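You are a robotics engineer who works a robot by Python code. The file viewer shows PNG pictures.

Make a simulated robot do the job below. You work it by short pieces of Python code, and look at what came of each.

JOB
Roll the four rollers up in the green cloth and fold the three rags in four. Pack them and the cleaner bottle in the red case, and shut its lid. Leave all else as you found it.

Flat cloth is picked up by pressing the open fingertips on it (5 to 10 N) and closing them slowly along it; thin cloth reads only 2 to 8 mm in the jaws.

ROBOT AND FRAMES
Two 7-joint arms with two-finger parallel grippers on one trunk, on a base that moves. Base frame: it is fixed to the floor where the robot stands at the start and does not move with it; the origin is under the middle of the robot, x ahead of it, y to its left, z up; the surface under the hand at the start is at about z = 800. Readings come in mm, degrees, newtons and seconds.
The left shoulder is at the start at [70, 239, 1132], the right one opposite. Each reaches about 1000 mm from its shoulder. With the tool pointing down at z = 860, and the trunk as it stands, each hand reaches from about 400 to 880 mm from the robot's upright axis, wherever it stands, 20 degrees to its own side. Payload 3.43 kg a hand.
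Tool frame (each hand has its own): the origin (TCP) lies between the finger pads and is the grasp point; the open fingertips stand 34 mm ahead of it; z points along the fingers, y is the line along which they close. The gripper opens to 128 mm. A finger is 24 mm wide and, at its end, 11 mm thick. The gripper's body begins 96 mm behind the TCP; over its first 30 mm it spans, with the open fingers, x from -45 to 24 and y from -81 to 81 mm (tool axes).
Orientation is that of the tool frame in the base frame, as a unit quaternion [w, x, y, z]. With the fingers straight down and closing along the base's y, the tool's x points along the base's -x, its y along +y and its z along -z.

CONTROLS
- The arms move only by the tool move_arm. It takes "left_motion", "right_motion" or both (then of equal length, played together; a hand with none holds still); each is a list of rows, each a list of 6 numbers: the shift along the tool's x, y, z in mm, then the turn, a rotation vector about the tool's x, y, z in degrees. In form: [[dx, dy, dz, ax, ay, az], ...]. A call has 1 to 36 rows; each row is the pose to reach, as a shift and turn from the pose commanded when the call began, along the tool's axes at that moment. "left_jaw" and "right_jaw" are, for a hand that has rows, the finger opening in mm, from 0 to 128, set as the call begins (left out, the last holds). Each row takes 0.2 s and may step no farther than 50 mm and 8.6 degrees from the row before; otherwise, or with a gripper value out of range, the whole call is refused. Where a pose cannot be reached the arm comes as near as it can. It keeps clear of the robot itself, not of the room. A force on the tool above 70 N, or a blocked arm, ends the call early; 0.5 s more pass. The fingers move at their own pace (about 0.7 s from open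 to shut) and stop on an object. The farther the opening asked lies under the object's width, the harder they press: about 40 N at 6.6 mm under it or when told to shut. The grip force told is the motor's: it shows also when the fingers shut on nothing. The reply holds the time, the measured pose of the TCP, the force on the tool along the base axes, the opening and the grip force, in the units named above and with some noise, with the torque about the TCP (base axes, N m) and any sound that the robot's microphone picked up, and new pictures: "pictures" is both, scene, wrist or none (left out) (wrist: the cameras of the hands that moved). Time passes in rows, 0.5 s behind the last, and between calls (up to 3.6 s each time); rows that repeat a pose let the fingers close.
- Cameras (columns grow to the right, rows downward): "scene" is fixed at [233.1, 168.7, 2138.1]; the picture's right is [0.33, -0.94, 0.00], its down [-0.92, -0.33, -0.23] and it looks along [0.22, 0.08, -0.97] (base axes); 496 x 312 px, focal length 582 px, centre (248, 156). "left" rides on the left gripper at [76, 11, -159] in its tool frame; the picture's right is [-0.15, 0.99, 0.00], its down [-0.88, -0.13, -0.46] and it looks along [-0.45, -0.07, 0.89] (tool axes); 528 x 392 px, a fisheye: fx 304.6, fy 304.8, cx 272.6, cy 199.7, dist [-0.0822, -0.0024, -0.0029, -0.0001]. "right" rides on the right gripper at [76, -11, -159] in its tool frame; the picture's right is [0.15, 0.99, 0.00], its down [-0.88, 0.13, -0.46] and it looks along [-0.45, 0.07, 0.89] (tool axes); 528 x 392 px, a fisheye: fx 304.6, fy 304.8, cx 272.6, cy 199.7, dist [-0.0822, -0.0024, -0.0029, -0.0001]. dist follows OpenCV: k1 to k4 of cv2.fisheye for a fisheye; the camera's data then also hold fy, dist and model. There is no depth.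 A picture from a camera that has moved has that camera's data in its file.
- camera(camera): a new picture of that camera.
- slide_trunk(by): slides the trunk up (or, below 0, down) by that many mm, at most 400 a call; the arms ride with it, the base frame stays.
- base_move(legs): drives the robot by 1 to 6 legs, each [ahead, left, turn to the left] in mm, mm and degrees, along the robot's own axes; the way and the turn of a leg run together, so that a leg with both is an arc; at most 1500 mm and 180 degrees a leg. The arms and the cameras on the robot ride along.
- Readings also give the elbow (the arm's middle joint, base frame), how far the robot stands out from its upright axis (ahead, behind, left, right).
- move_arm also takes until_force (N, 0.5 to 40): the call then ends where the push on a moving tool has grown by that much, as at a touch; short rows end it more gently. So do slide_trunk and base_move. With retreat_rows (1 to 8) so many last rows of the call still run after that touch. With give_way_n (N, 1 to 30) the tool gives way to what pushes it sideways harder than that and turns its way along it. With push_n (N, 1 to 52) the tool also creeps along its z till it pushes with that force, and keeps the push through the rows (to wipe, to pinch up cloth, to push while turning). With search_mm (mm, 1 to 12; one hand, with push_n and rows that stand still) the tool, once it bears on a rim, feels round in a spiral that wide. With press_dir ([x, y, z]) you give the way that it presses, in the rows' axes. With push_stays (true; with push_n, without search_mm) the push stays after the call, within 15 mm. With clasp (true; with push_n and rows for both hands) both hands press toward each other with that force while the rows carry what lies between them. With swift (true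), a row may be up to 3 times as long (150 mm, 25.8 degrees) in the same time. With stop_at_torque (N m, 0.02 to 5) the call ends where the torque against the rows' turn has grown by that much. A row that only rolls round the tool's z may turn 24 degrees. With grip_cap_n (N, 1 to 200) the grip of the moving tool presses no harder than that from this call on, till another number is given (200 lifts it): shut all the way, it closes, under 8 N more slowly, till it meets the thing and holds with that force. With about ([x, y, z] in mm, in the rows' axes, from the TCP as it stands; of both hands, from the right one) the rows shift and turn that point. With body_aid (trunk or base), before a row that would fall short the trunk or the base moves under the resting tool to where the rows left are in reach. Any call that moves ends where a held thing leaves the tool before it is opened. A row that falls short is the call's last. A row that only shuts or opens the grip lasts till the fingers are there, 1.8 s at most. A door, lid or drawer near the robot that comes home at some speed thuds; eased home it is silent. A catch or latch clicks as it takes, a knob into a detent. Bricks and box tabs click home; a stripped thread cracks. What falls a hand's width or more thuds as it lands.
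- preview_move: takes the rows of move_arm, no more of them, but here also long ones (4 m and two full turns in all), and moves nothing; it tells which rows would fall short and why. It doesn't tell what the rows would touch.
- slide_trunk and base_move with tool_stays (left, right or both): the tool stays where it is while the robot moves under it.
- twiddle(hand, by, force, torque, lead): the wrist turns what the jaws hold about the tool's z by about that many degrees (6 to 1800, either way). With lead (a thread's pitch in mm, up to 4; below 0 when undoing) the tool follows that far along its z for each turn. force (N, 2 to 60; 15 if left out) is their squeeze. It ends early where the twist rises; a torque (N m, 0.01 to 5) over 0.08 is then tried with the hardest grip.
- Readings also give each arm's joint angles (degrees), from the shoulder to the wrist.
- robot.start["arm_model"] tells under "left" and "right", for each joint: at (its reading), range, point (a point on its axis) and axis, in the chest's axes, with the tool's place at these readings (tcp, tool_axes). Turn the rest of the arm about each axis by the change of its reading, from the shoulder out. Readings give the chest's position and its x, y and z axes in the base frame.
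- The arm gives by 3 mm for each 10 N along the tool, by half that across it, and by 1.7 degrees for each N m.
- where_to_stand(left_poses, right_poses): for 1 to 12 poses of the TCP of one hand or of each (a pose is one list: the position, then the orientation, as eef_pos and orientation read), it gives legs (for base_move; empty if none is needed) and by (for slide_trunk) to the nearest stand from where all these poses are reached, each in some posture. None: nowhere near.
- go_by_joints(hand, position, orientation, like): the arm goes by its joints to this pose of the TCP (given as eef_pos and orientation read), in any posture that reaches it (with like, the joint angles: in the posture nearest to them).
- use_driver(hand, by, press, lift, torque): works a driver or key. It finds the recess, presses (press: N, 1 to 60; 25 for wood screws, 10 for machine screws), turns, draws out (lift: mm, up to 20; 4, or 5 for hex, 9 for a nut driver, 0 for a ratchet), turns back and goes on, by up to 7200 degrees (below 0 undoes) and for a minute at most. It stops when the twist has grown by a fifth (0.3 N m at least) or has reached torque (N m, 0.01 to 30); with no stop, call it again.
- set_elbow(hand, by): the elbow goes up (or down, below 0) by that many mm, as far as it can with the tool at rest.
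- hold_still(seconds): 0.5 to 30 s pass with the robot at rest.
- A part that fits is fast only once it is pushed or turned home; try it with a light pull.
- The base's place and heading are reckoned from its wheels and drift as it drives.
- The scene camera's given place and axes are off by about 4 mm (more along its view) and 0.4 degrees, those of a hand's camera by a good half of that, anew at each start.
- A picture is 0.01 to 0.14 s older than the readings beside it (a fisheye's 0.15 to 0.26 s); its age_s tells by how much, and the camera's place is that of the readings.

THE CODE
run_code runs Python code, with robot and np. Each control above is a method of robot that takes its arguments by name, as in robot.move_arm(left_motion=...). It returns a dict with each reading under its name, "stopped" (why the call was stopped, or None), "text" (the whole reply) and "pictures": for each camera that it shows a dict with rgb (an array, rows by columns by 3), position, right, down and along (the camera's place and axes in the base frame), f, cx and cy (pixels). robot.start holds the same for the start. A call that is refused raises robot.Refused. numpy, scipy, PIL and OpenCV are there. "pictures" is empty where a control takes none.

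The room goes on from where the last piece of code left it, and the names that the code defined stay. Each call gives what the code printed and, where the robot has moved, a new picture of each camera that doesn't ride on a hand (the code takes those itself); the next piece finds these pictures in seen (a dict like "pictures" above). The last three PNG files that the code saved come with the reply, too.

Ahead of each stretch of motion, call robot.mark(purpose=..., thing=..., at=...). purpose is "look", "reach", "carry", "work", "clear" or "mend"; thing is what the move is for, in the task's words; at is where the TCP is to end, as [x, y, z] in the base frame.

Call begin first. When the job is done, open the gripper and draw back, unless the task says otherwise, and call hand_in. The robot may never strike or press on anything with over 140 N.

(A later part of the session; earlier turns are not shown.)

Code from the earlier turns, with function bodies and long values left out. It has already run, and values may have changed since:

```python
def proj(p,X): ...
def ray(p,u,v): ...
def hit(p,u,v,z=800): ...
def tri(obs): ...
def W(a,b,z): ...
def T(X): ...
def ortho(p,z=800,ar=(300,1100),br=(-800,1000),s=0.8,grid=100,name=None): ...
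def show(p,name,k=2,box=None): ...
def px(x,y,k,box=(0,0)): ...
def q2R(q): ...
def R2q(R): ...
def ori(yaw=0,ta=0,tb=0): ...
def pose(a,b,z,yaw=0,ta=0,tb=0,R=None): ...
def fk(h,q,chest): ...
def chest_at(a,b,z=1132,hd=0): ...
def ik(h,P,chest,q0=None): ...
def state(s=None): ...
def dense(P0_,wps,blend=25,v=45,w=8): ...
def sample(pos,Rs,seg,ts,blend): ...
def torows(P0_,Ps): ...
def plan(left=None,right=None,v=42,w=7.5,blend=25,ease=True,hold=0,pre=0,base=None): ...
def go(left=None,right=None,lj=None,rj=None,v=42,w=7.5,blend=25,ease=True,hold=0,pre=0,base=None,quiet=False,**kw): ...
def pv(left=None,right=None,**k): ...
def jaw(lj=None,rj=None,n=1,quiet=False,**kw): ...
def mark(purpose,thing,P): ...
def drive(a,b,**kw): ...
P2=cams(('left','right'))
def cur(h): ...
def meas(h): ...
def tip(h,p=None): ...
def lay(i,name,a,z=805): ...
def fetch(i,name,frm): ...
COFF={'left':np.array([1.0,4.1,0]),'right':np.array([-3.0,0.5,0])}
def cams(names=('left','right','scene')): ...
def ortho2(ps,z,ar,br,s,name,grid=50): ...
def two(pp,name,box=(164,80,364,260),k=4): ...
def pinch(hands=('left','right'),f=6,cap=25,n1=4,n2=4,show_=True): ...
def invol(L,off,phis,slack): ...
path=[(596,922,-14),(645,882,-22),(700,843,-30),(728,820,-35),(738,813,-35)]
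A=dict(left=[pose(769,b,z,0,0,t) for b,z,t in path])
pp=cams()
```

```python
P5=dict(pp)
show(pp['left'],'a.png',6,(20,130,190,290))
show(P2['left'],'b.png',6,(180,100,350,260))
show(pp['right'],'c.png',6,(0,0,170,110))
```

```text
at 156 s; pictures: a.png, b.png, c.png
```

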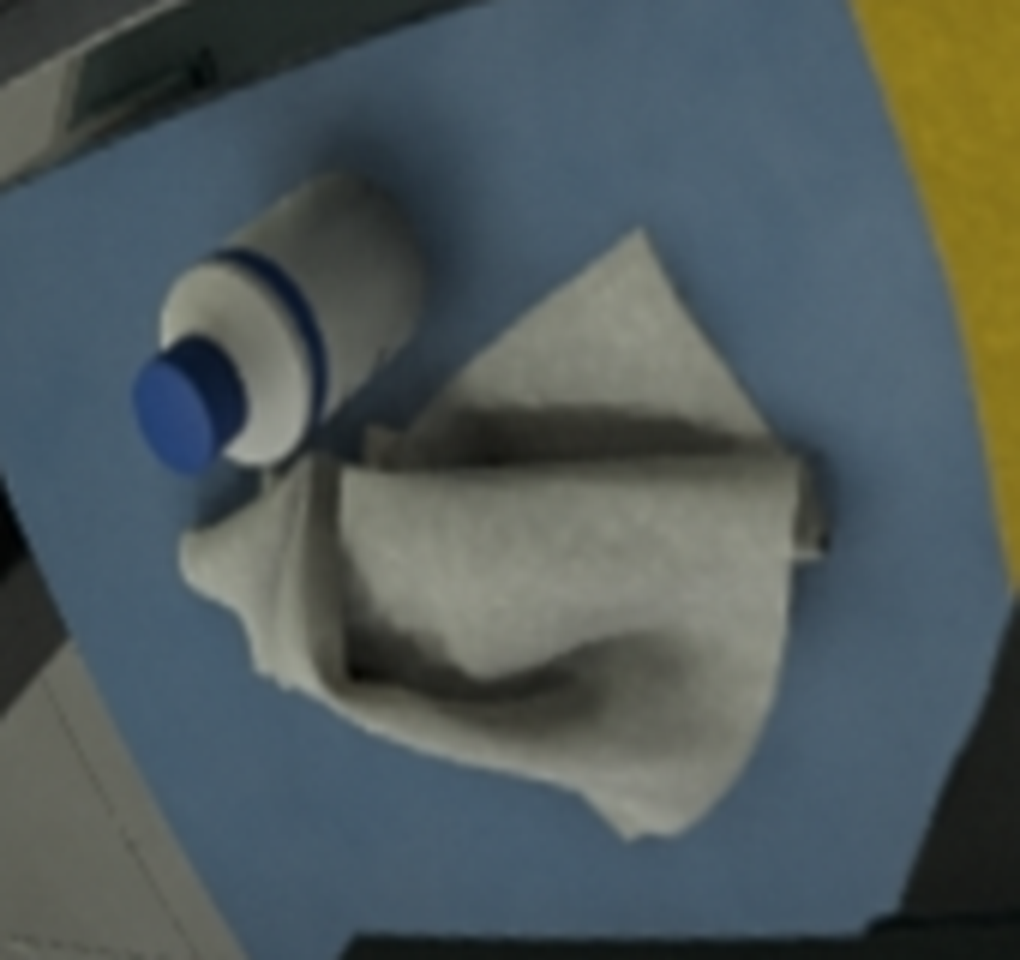

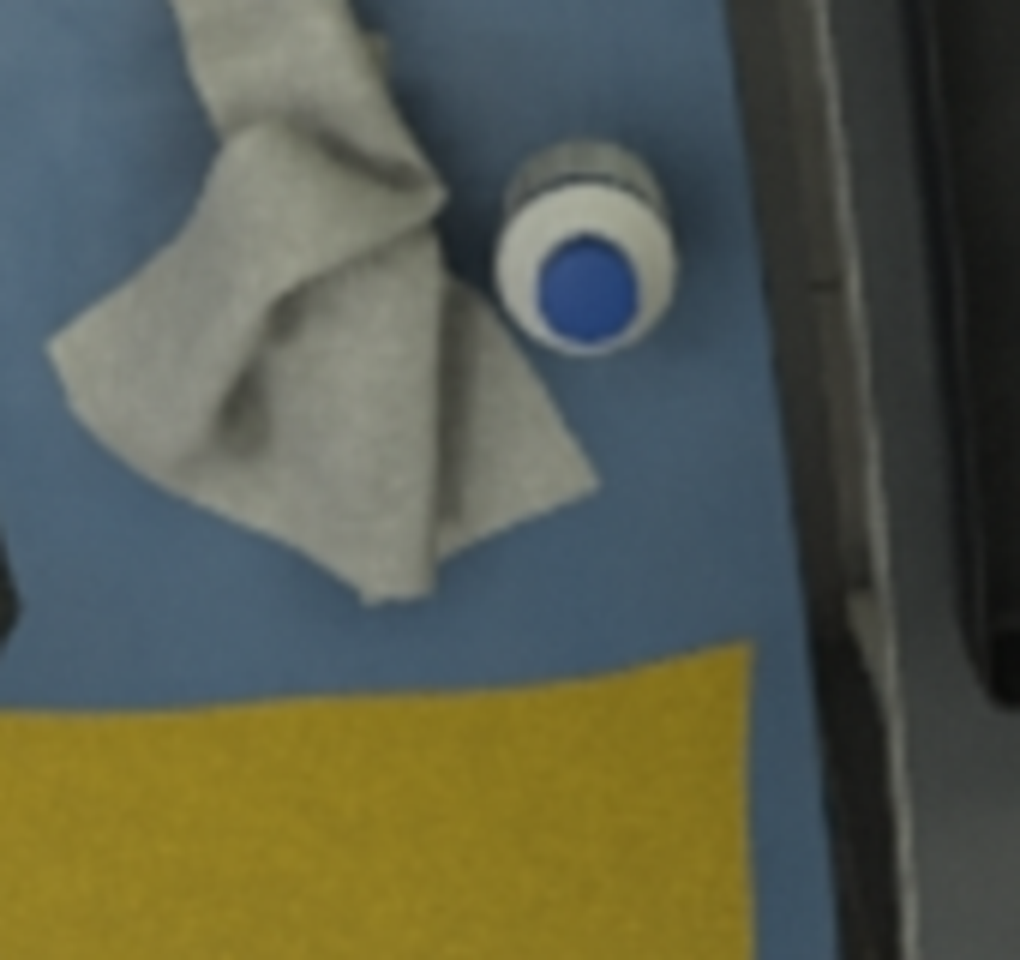

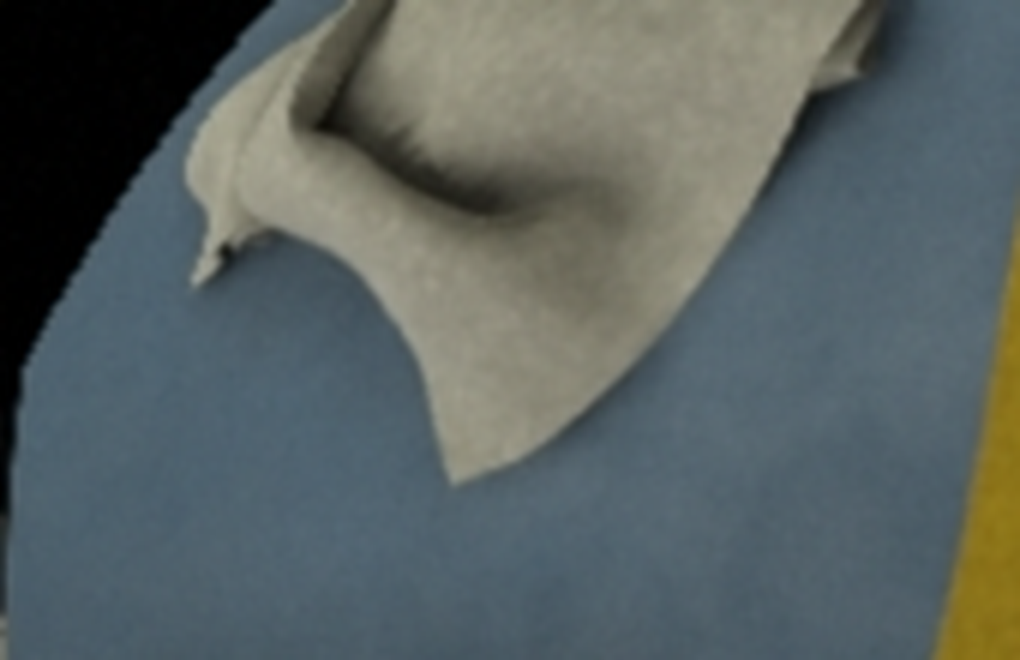

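```python
def fixL(p,R):
    q=dict(p); q['position']=p['position']+R.apply(COFF['left']); return q
P2L=fixL(P2['left'],ori(-0.5))
for n,(a_,b_) in {'cap':((175,415),(587,292)),'C2':((641,228),(600,486)),'C1':((632,842),(47,346)),'Z':((800,458),(432,597))}.items():
    X,e=tri([(P5['left'],*px(*a_,6,(20,130))),(P2L,*px(*b_,6,(180,100)))]);print(n,T(X).round(1),e)
X,e=tri([(P5['right'],*px(456,486,6,(0,0))),(P2L,*px(47,346,6,(180,100)))]);print('C1',T(X).round(1),e)
go(left=[pose(857,1001,850,-93.5),pose(857,1001,804,-93.5)],right=[pose(843,793,850,-93.5),pose(843,793,804,-93.5)],v=30,quiet=True)
mark('work','yellow rag',pose(857,1001,801,-93.5))
r=pinch(f=7)
if min(r['left_gripper_width'],r['right_gripper_width'])>0.8:
    go(left=[pose(857,1001,890,-93.5),pose(880,1002,950,-90,10)],right=[pose(843,793,890,-93.5),pose(880,793,950,-90,10)],v=25)
pp=cams()
two(pp,'a.png',(0,0,528,300),1.55)
```

```text
cap [ 576.4 1013.2  874.8] [array([0.1, 0.4]), array([ 0.3, -0.1])]
C2 [ 659.5 1005.9  799.8] [array([0.3, 0.7]), array([ 0.5, -0.2])]
C1 [589.2 850.3 798.9] [array([-0.1, -0.2]), array([-0.2,  0.1])]
Z [684.1 952.2 806.4] [array([0.6, 1.4]), array([ 0.9, -0.5])]
C1 [588.9 853.1 800. ] [array([-0.5,  1.4]), array([ 1. , -0.1])]
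pressed [(array([ 856.8, 1000.8,  802.1]), 7.4), (array([843. , 792.2, 801.2]), 6.9)] None
t 161.1 stopped None base [ 77.3 903.3] 0.5 chest z 1130.7
left tip [ 856.7 1000.5  802.1] z [ 0.01  0.   -1.  ] y [ 1.   -0.06  0.01] F [0.5 0.9 7.8] w 2.3 gf 24.5 q [90, 9, -103, 50, 98, -80, -54] el [ 574. 1186. 1127.]
right tip [842.9 792.8 801.2] z [-0.  0. -1.] y [ 1.   -0.06 -0.  ] F [-0.9 -0.6  7.7] w 2.3 gf 24.1 q [95, 13, -112, 57, -74, 75, -45] el [ 573.  600. 1154.]
  > left joints allow a turn about the tool's z of: [110.0, -230.0]
  > right joints allow a turn about the tool's z of: [230.0, -120.0]
t 163.3 stopped None base [ 77.3 903.3] 0.5 chest z 1129.7
left tip [ 880.7 1002.8  948.5] z [ 0.17 -0.01 -0.99] y [ 0.99 -0.    0.17] F [ 0.2 -1.2 -1.6] w 2.3 gf 24.1 q [102, 13, -100, 58, 97, -82, -46] el [ 562. 1213. 1212.]
right tip [879.9 793.2 948.7] z [ 0.17  0.   -0.99] y [ 0.99 -0.01  0.17] F [ 0.7  0.4 -0.1] w 2.3 gf 25.1 q [106, 15, -109, 61, -76, 78, -46] el [ 558.  587. 1235.]
  > left joints allow a turn about the tool's z of: [120.0, -220.0]
  > right joints allow a turn about the tool's z of: [230.0, -120.0]
at 163 s; pictures: scene, a.png
```

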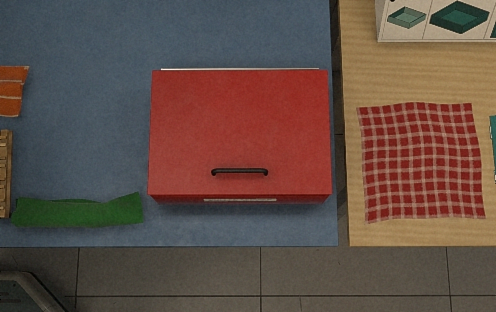

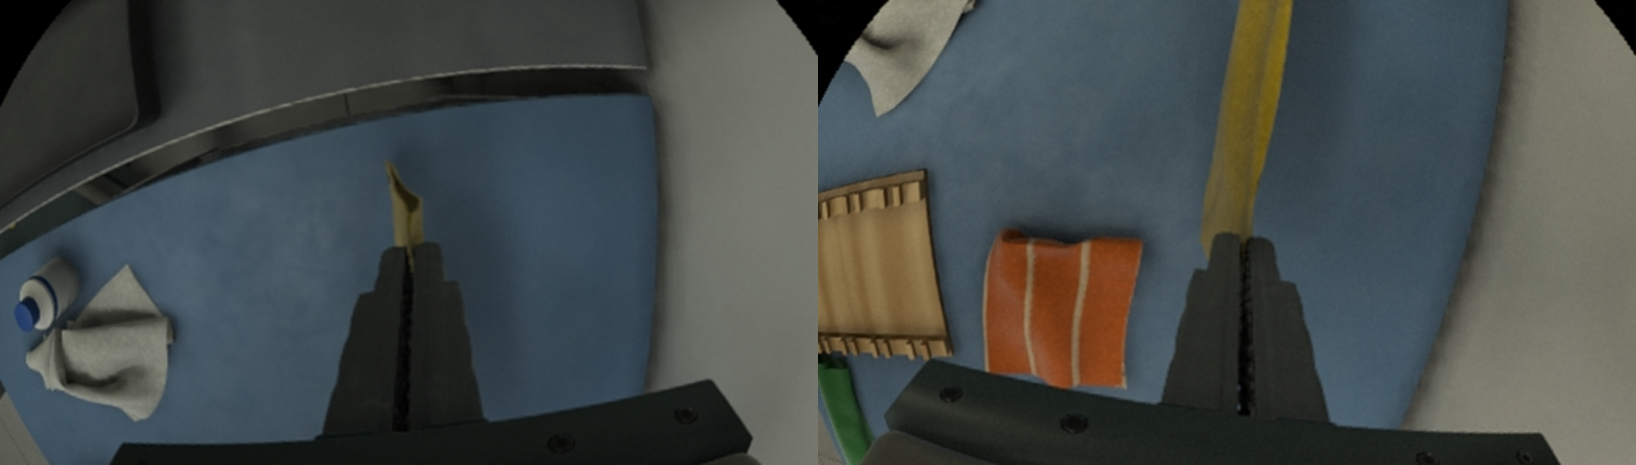

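```python
path=[(884,926,12),(838,885,17),(782,842,23),(748,818,26),(740,809,26)]
A=dict(left=[pose(a,1009,z,-90,t) for a,z,t in path],right=[pose(a,800,z,-90,t) for a,z,t in path])
mark('work','yellow rag',A['left'][-1])
go(**A,v=20,blend=15)
pp=cams()
ortho2([pp['left'],pp['right']],804,(660,920),(730,1070),2.3,'a.png',grid=25)
```

```text
t 166.3 stopped None base [ 77.3 903.3] 0.5 chest z 1130.9
left tip [ 740.2 1008.6  808.3] z [ 0.44  0.01 -0.9 ] y [0.9  0.   0.44] F [ 1.3 -2.3 -1.5] w 2.3 gf 24.3 q [97, 27, -112, 110, 61, -69, 2] el [ 539. 1316. 1169.]
right tip [740.  798.2 809.2] z [ 0.44 -0.   -0.9 ] y [0.9  0.   0.44] F [1.1 1.  1.2] w 2.3 gf 24.4 q [104, 26, -122, 111, -116, 61, 6] el [ 541.  510. 1213.]
  > left joints allow a turn about the tool's z of: [190.0, -220.0]
  > right joints allow a turn about the tool's z of: [220.0, -190.0]
at 166 s; pictures: scene, a.png
```

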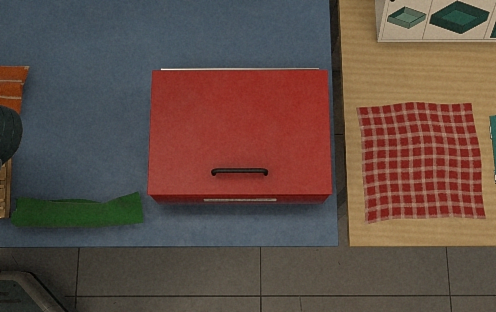

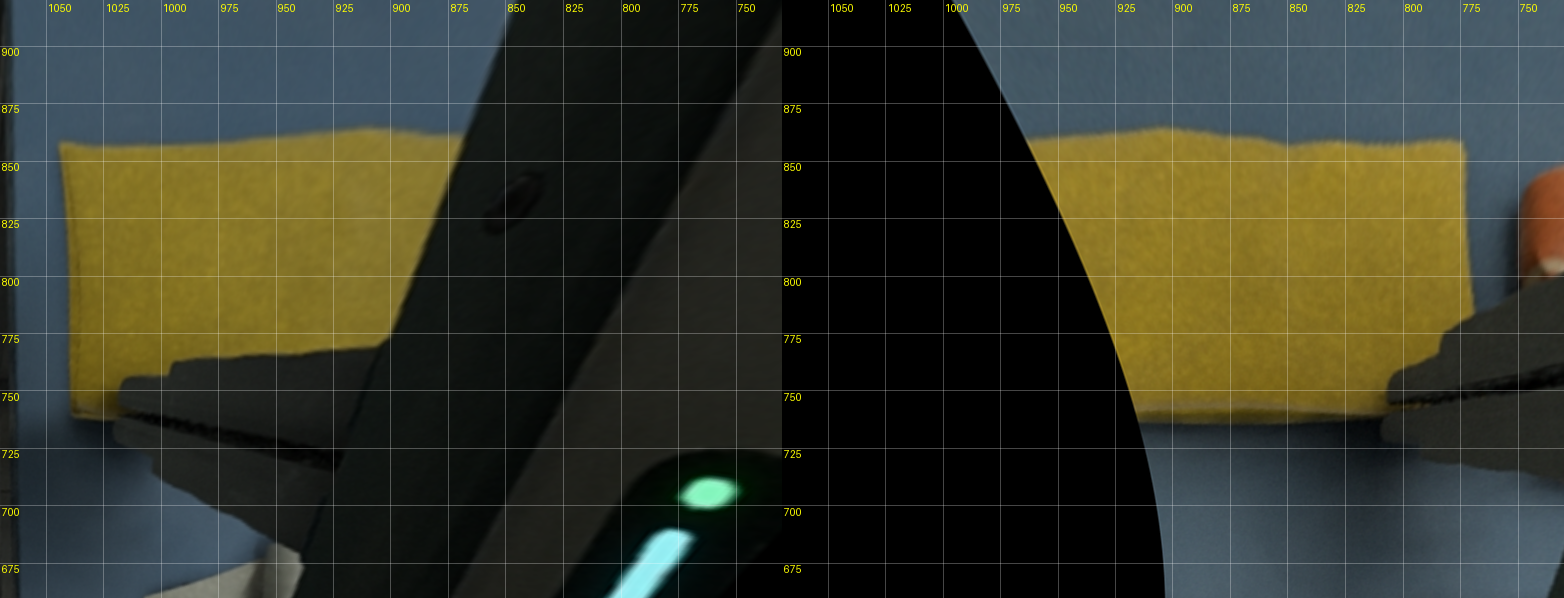

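```python
mark('clear','yellow rag',pose(715,1009,840,-90,15))
go(left=[pose(722,1009,812,-90,20),pose(714,1009,838,-90,14)],right=[pose(722,799,812,-90,20),pose(714,799,838,-90,14)],lj=10,rj=10,v=15,pre=1,blend=8,quiet=True,grip_cap_n=200)
mark('reach','yellow rag',pose(794,905,803,0))
A=dict(left=[pose(725,1000,885,-75,10),pose(770,945,890,-35,4),pose(794,905,870,0,0)],right=[pose(690,740,910,-90,8),pose(650,670,940,-90,3),pose(630,650,945,-90,0)])
go(**A,lj=36,blend=40)
pp=cams()
ortho(pp['left'],804,(660,920),(740,1070),3.5,25,'a.png')
```

```text
t 172.0 stopped None base [ 77.3 903.3] 0.5 chest z 1131.0
left tip [794.4 904.1 870.2] z [ 0.  0. -1.] y [-0.01  1.    0.  ] F [0.1 0.7 0. ] w 36.3 gf 0.1 q [98, 6, -105, 64, 104, -81, 56] el [ 572. 1161. 1186.]
right tip [630.1 650.  944.9] z [-0.  0. -1.] y [ 1. -0. -0.] F [ 0.7 -0.1  0.6] w 10.3 gf 0.0 q [120, 46, -117, 113, -73, 78, -30] el [ 433.  379. 1276.]
  > left joints allow a turn about the tool's z of: [220.0, -120.0]
  > right joints allow a turn about the tool's z of: [210.0, -140.0]
at 172 s; pictures: scene, a.png
```

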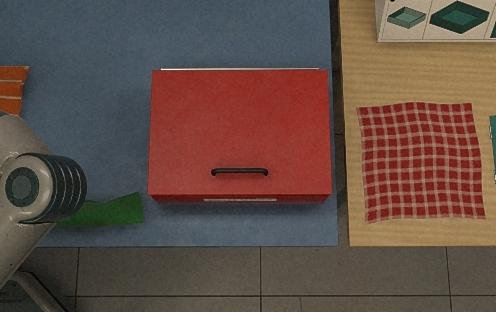

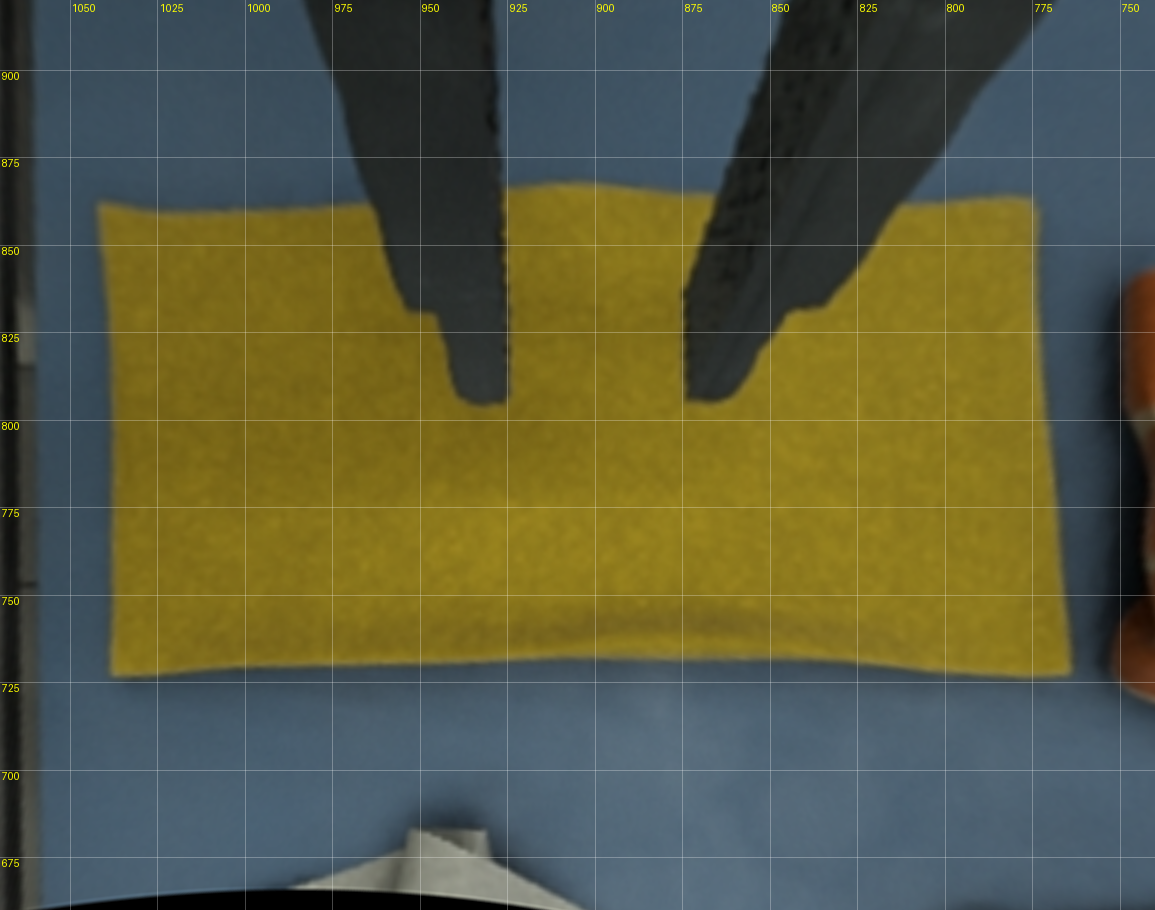

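```python
go(left=[pose(797,904,805.5,0)],v=28,quiet=True)
mark('work','yellow rag',pose(797,990,813,0,0,-35))
r=pinch(('left',),f=8)
pp=cams(('left',)); show(pp['left'],'a.png',2.5,(60,0,460,300))
if r['left_gripper_width']>2.6:
    go(left=[pose(797,904,900,0),pose(797,890,945,0),pose(797,845,945,0,0,-10)],v=22,blend=30)
    pp=cams(('left',)); show(pp['left'],'b.png',2.5,(60,0,460,300))
```

```text
pressed [(array([797.6, 904.5, 802.7]), 9.1)] None
t 177.0 stopped None base [ 77.3 903.3] 0.5 chest z 1129.0
left tip [797.6 903.7 803. ] z [ 0.01 -0.   -1.  ] y [ 0.  1. -0.] F [0.3 1.2 7. ] w 3.2 gf 24.8 q [94, 5, -107, 62, 101, -76, 54] el [ 575. 1155. 1146.]
right tip [630.3 650.  945.3] z [-0.  0. -1.] y [ 1. -0. -0.] F [0.4 0.2 0.3] w 10.3 gf 0.1 q [120, 46, -117, 112, -73, 78, -30] el [ 433.  379. 1275.]
  > left joints allow a turn about the tool's z of: [220.0, -120.0]
t 179.6 stopped None base [ 77.3 903.3] 0.5 chest z 1130.2
left tip [798.2 846.3 943.8] z [-0.01 -0.18 -0.98] y [-0.01  0.98 -0.18] F [-0.3  0.4 -0.1] w 3.0 gf 24.3 q [101, 4, -98, 58, 110, -82, 53] el [ 569. 1146. 1209.]
right tip [630.6 650.2 945.3] z [-0.  0. -1.] y [ 1. -0. -0.] F [0.1 0.1 0. ] w 10.3 gf 0.0 q [120, 46, -117, 112, -73, 78, -30] el [ 433.  379. 1276.]
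  > left joints allow a turn about the tool's z of: [220.0, -140.0]
at 180 s; pictures: scene, a.png, b.png
```

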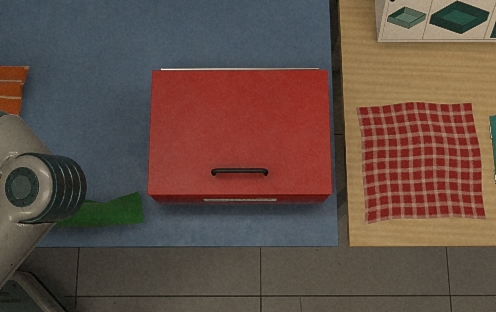

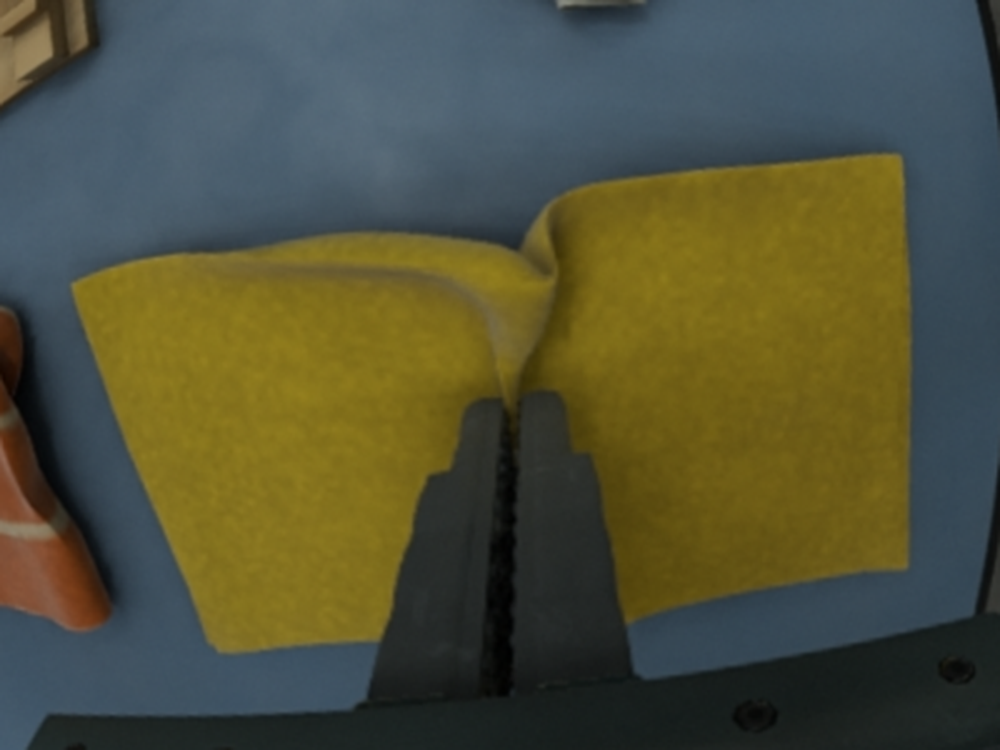

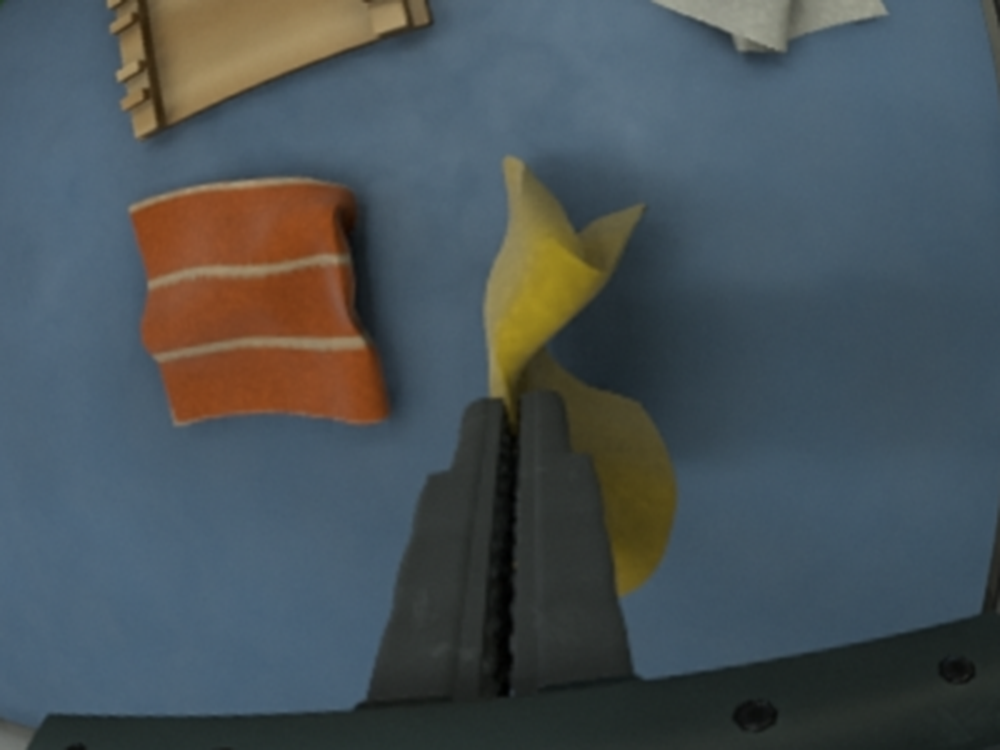

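```python
path=[(856,922,-14),(905,882,-21),(958,843,-27),(986,820,-31),(995,812,-31)]
A=dict(left=[pose(797,b,z,0,0,t) for b,z,t in path])
go(**A,v=20,blend=15,quiet=True)
mark('clear','yellow rag',pose(780,1020,900,0,0,-5))
go(left=[pose(797,1012,815,0,0,-29),pose(797,1024,840,0,0,-24),pose(785,1022,900,0,0,-8)],lj=12,v=20,pre=1,blend=10,grip_cap_n=200)
pp=cams()
show(pp['left'],'a.png',2.5,(60,0,460,300))
ortho(pp['left'],806,(660,920),(820,1070),3.5,25,'b.png')
```

```text
t 185.4 stopped None base [ 77.3 903.3] 0.5 chest z 1131.3
left tip [ 784.8 1022.4  900.8] z [ 0.01 -0.14 -0.99] y [-0.    0.99 -0.14] F [ 0.1 -0.3  0.5] w 12.2 gf 0.1 q [99, 25, -100, 78, 104, -79, 51] el [ 542. 1302. 1191.]
right tip [630.4 650.3 945.3] z [-0.  0. -1.] y [ 1. -0. -0.] F [ 0.5 -0.1  0.4] w 10.3 gf 0.0 q [120, 46, -117, 112, -73, 78, -30] el [ 434.  379. 1276.]
  > left joints allow a turn about the tool's z of: [220.0, -140.0]
at 185 s; pictures: scene, a.png, b.png
```

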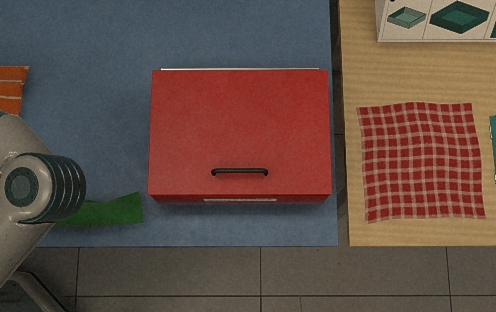

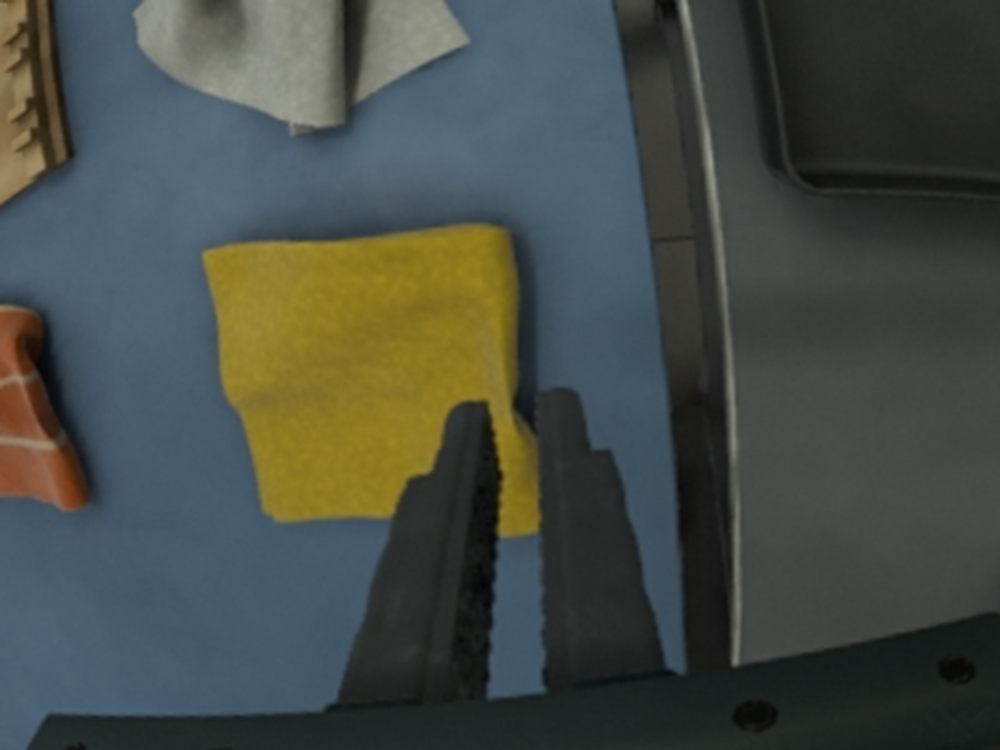

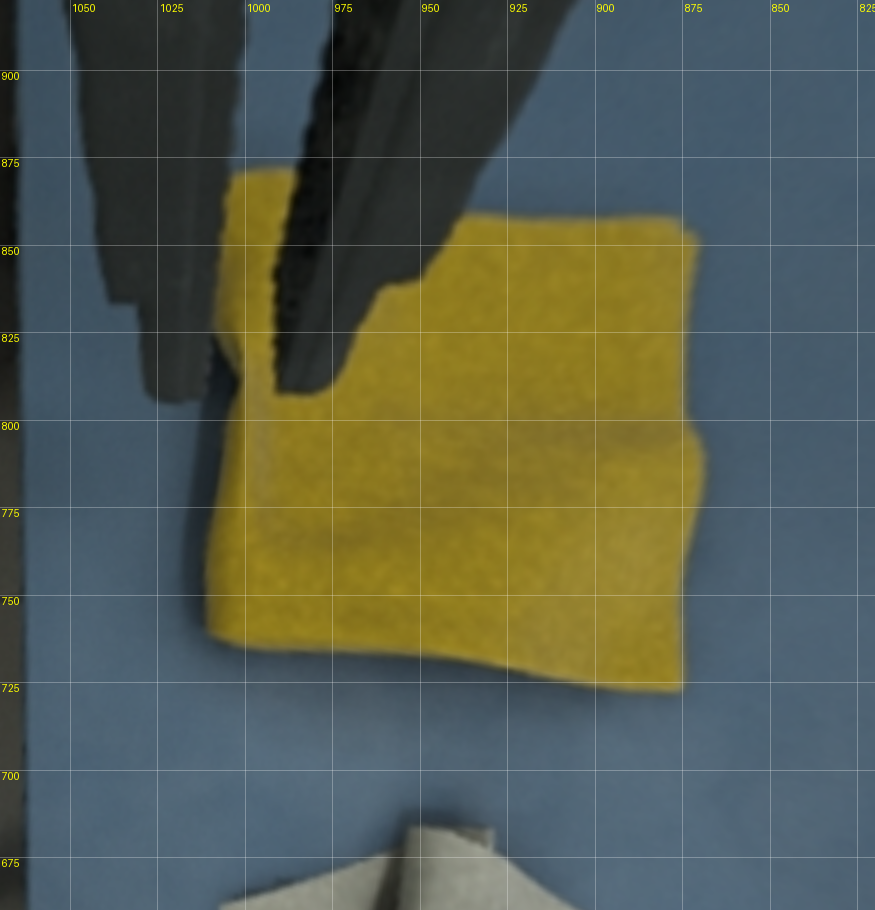

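```python
mark('reach','grey rag',pose(597,875,803,-90))
A=dict(left=[pose(760,1050,930,-40),pose(700,1070,950,-90)],right=[pose(610,800,930,-90),pose(597,875,870,-90)])
go(**A,lj=30,rj=30,blend=40)
pp=cams()
ortho2([pp['left'],pp['right']],804,(450,720),(800,1070),3,'a.png',grid=25)
show(pp['right'],'b.png',3,(100,0,440,280))
```

```text
t 189.5 stopped None base [ 77.3 903.3] 0.5 chest z 1130.6
left tip [ 700.7 1070.2  950. ] z [-0.01  0.   -1.  ] y [ 1.   -0.   -0.01] F [0.3 0.1 0.2] w 30.0 gf 0.1 q [104, 33, -97, 96, 102, -90, -28] el [ 512. 1353. 1218.]
right tip [597.4 874.9 869.8] z [ 0. -0. -1.] y [ 1. -0.  0.] F [0.4 0.2 0.3] w 30.2 gf 0.1 q [111, 18, -115, 112, -77, 67, -3] el [ 543.  565. 1269.]
  > left joints allow a turn about the tool's z of: [140.0, -220.0]
  > right joints allow a turn about the tool's z of: [200.0, -170.0]
at 190 s; pictures: scene, a.png, b.png
```

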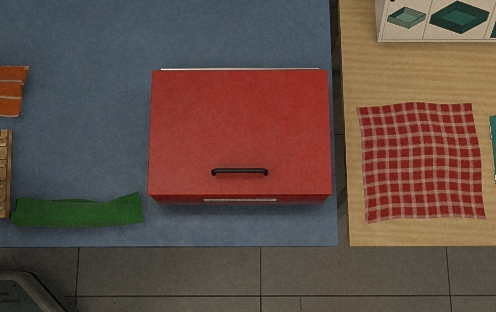

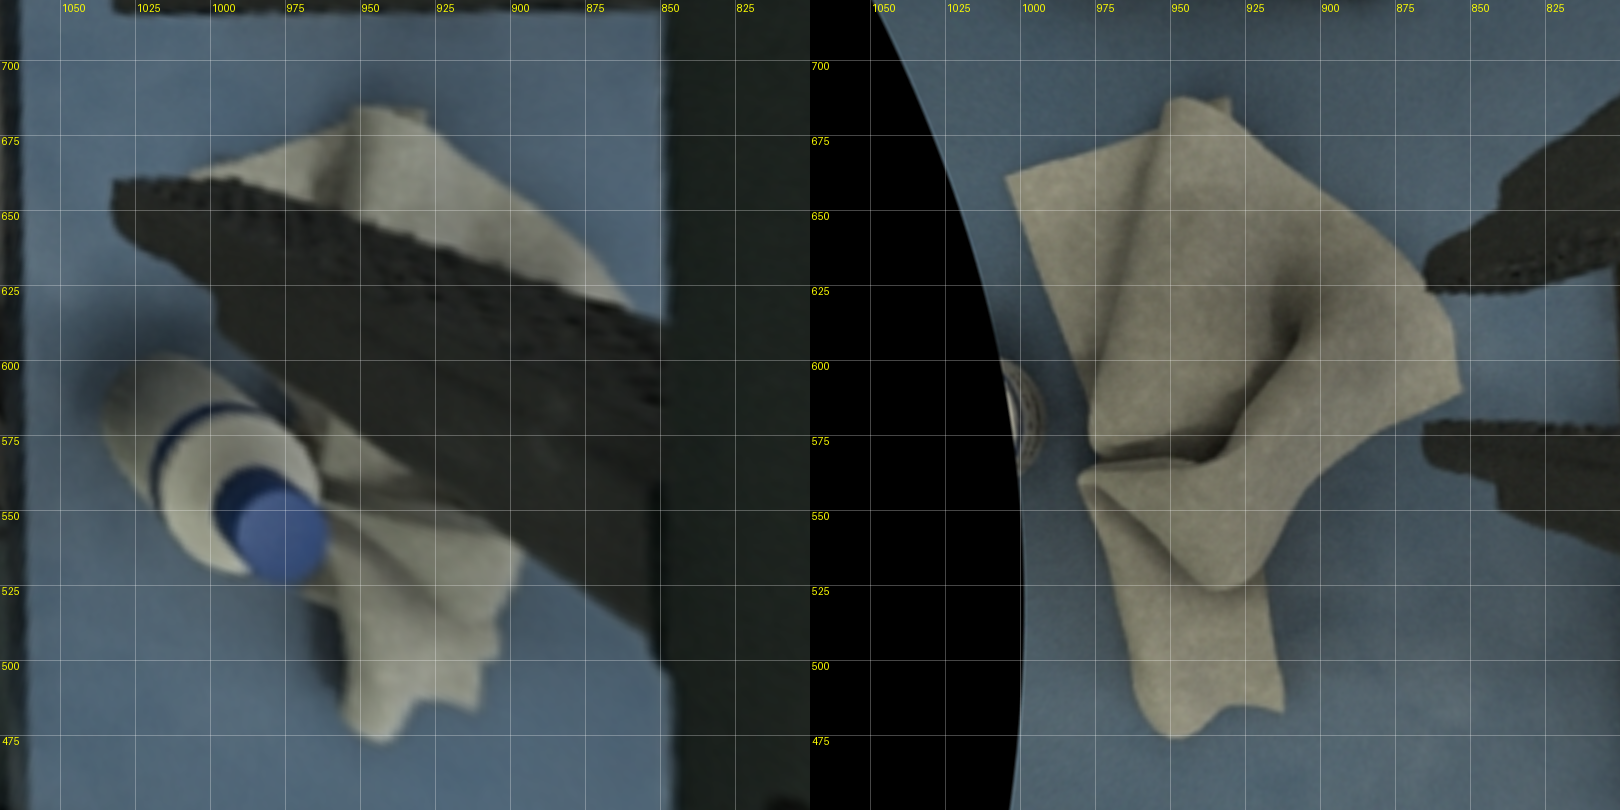

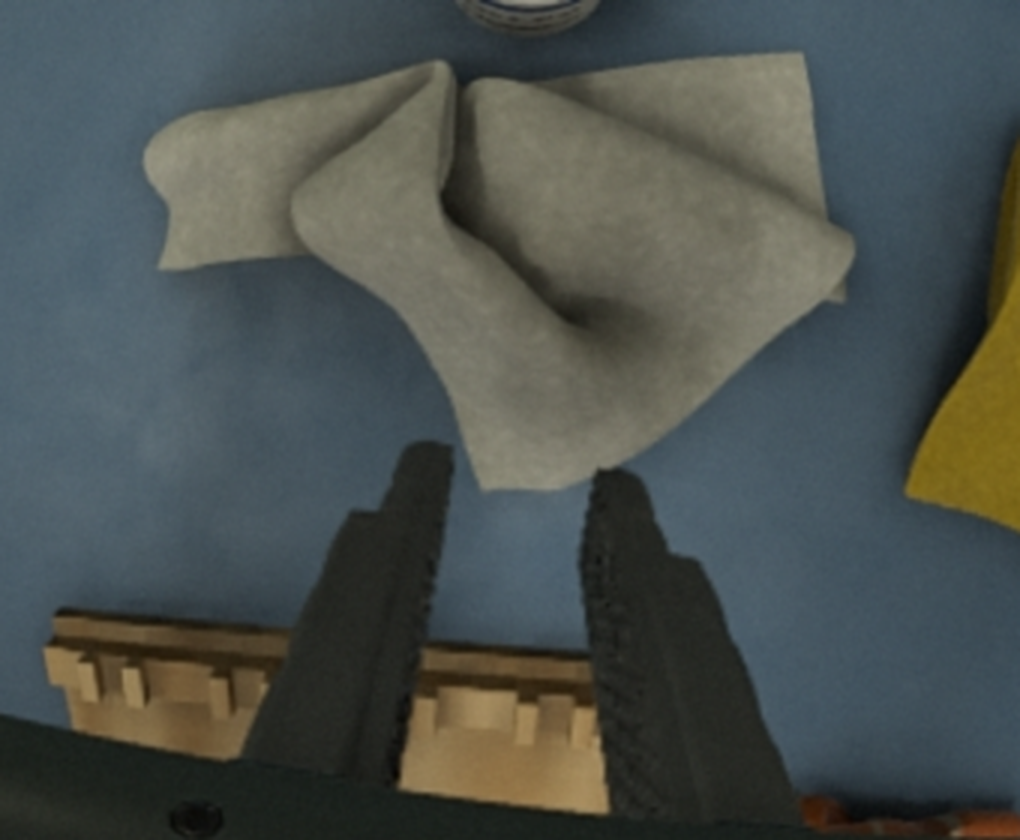

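```python
go(right=[pose(603,877,830,-90),pose(603,877,806,-90)],v=20,quiet=True)
mark('work','grey rag',pose(603,877,801,-90))
r=pinch(('right',),f=7)
pp=cams(('right',)); show(pp['right'],'a.png',3,(100,0,440,280))
if r['right_gripper_width']>0.8:
    go(right=[pose(603,870,850,-90),pose(630,800,880,-90)],v=25,blend=20,quiet=True)
    mark('reach','grey rag',pose(645,981,803,-90))
    go(left=[pose(660,1000,920,-90),pose(647,981,885,-90)],v=30)
    pp=cams()
    ortho2([pp['left'],pp['right']],803,(450,720),(800,1070),3,'b.png',grid=25)
```

```text
pressed [(array([602.2, 876.7, 801.6]), 8.1)] None
t 193.9 stopped None base [ 77.3 903.3] 0.5 chest z 1130.6
left tip [ 700.4 1070.1  950.2] z [-0.01  0.   -1.  ] y [ 1.   -0.   -0.01] F [-0.  -0.1 -0.3] w 30.0 gf 0.3 q [104, 33, -97, 96, 102, -90, -28] el [ 513. 1352. 1218.]
right tip [602.3 876.9 801.7] z [ 0.  0. -1.] y [1. 0. 0.] F [-0.5 -0.   6.6] w 2.1 gf 24.5 q [105, 16, -119, 110, -84, 63, -1] el [ 558.  577. 1226.]
  > right joints allow a turn about the tool's z of: [190.0, -170.0]
t 198.2 stopped None base [ 77.3 903.3] 0.5 chest z 1131.0
left tip [647.  980.6 884.7] z [ 0.  0. -1.] y [1. 0. 0.] F [-0.  -0.4  0.5] w 30.0 gf 0.2 q [99, 25, -98, 105, 97, -84, -12] el [ 542. 1302. 1192.]
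right tip [630.2 799.7 879.4] z [-0. -0. -1.] y [ 1.  0. -0.] F [ 0.3 -0.1 -0.3] w 2.1 gf 24.5 q [112, 27, -116, 111, -77, 69, -13] el [ 521.  499. 1265.]
  > left joints allow a turn about the tool's z of: [160.0, -200.0]
at 198 s; pictures: scene, a.png, b.png
```

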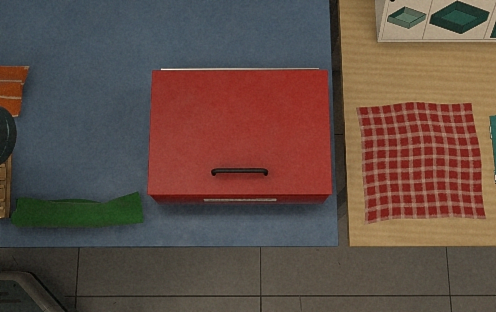

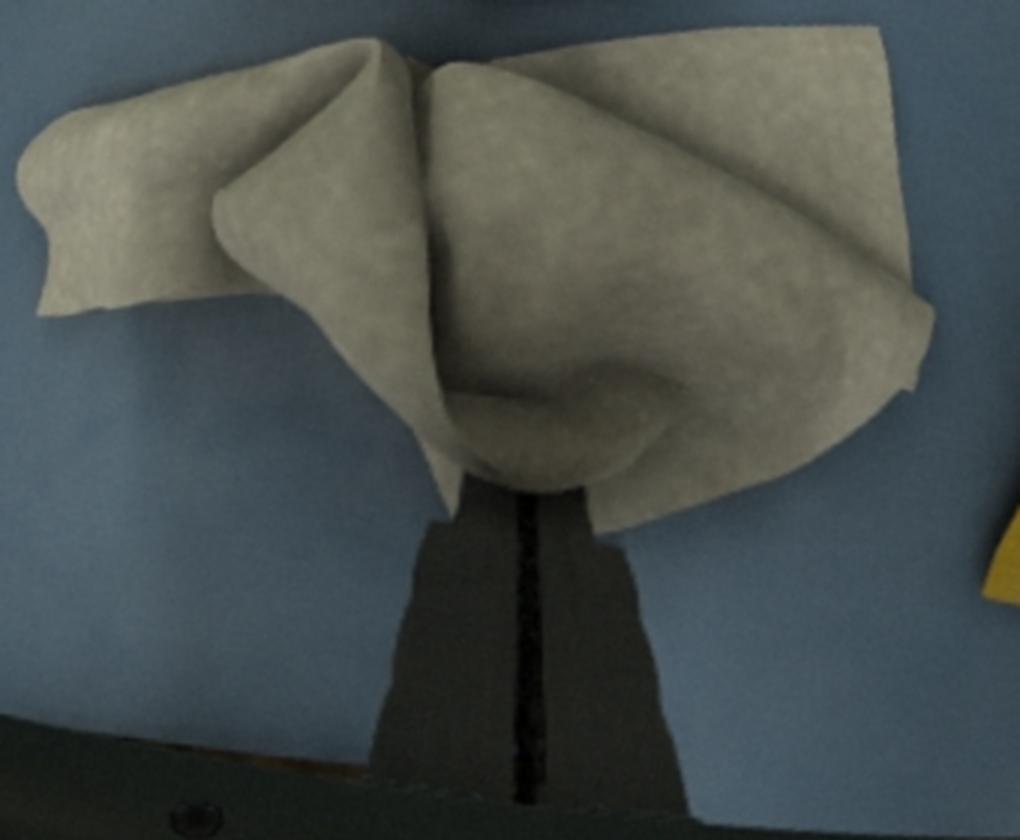

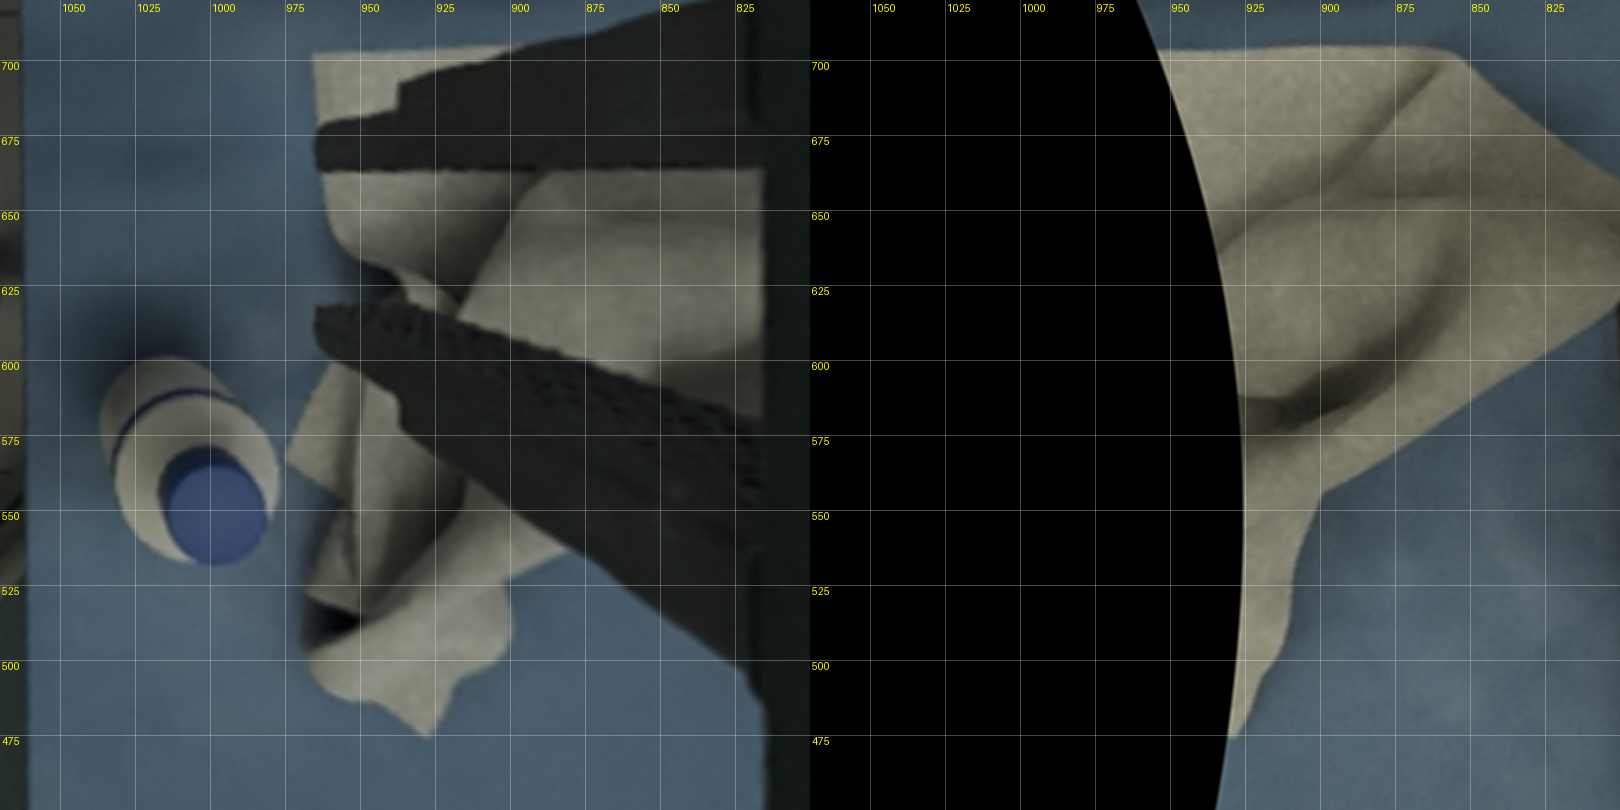

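```python
mark('reach','grey rag',pose(682,946,803,-90))
go(left=[pose(682,948,850,-90),pose(682,946,805,-90)],right=[pose(630,800,879,-90,0,14),pose(630,800,879,-90,0,16)],v=22,quiet=True)
pp=cams(('left',)); ortho(pp['left'],803,(600,760),(860,1020),5,25,'a.png')
state()
```

```text
t 200.5 stopped None base [ 77.3 903.3] 0.5 chest z 1130.4
left tip [681.7 945.9 805.4] z [ 0.  0. -1.] y [ 1. -0.  0.] F [0.2 0.6 0.7] w 30.0 gf 0.1 q [93, 19, -102, 95, 91, -79, -15] el [ 561. 1257. 1143.]
right tip [630.4 800.4 878.5] z [ 0.    0.28 -0.96] y [1. 0. 0.] F [ 0.1 -0.4  0.6] w 2.1 gf 24.8 q [108, 38, -113, 114, -76, 59, -21] el [ 492.  427. 1228.]
  > left joints allow a turn about the tool's z of: [150.0, -190.0]
  > right joints allow a turn about the tool's z of: [210.0, -150.0]
at 201 s; pictures: scene, a.png
```

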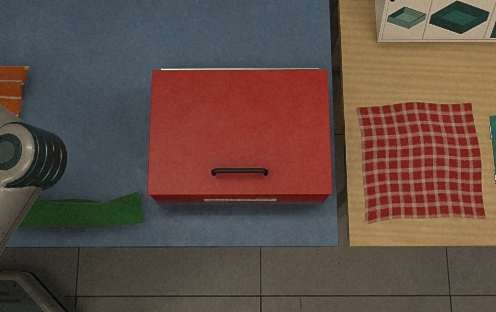

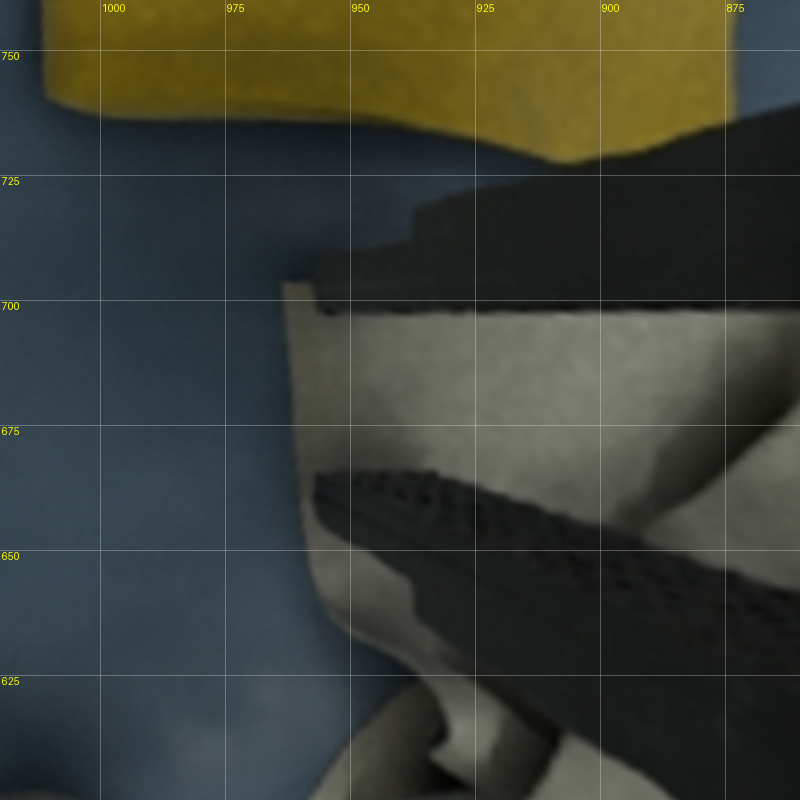

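```python
mark('work','grey rag',pose(660,985,1095,-90))
r=pinch(('left',),f=7)
if r['left_gripper_width']>0.8:
    A=dict(left=[pose(678,955,870,-90),pose(662,978,960,-90),pose(655,982,1095,-90)],right=[pose(640,795,895,-90,0,12),pose(650,778,965,-90,0,4),pose(655,774,1095,-90)])
    go(**A,v=25,blend=30)
pp=cams()
two(pp,'a.png',(0,0,528,300),1.55)
```

```text
pressed [(array([681.8, 945.4, 802.1]), 9.1)] None
t 203.5 stopped None base [ 77.3 903.3] 0.5 chest z 1130.4
left tip [682.7 945.6 802.2] z [ 0.  0. -1.] y [1. 0. 0.] F [-0.9 -0.2  6.6] w 2.5 gf 24.8 q [92, 19, -102, 94, 91, -79, -15] el [ 561. 1257. 1140.]
right tip [630.2 800.3 878.7] z [ 0.    0.28 -0.96] y [1. 0. 0.] F [ 0.4 -0.4  1. ] w 2.1 gf 24.8 q [108, 38, -113, 114, -76, 59, -21] el [ 492.  428. 1228.]
  > left joints allow a turn about the tool's z of: [150.0, -190.0]
t 206.9 stopped None base [ 77.3 903.3] 0.5 chest z 1129.8
left tip [ 654.2  983.1 1093.6] z [ 0. -0. -1.] y [1. 0. 0.] F [ 0.3 -1.6 -0.5] w 2.5 gf 24.1 q [114, 23, -89, 93, 113, -99, -19] el [ 515. 1287. 1298.]
right tip [ 654.8  774.9 1095.2] z [-0.  0. -1.] y [ 1.  0. -0.] F [ 0.1  0.9 -0.2] w 2.1 gf 24.8 q [127, 29, -108, 96, -58, 89, -28] el [ 468.  490. 1358.]
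  > left joints allow a turn about the tool's z of: [150.0, -220.0]
  > right joints allow a turn about the tool's z of: [220.0, -150.0]
at 207 s; pictures: scene, a.png
```

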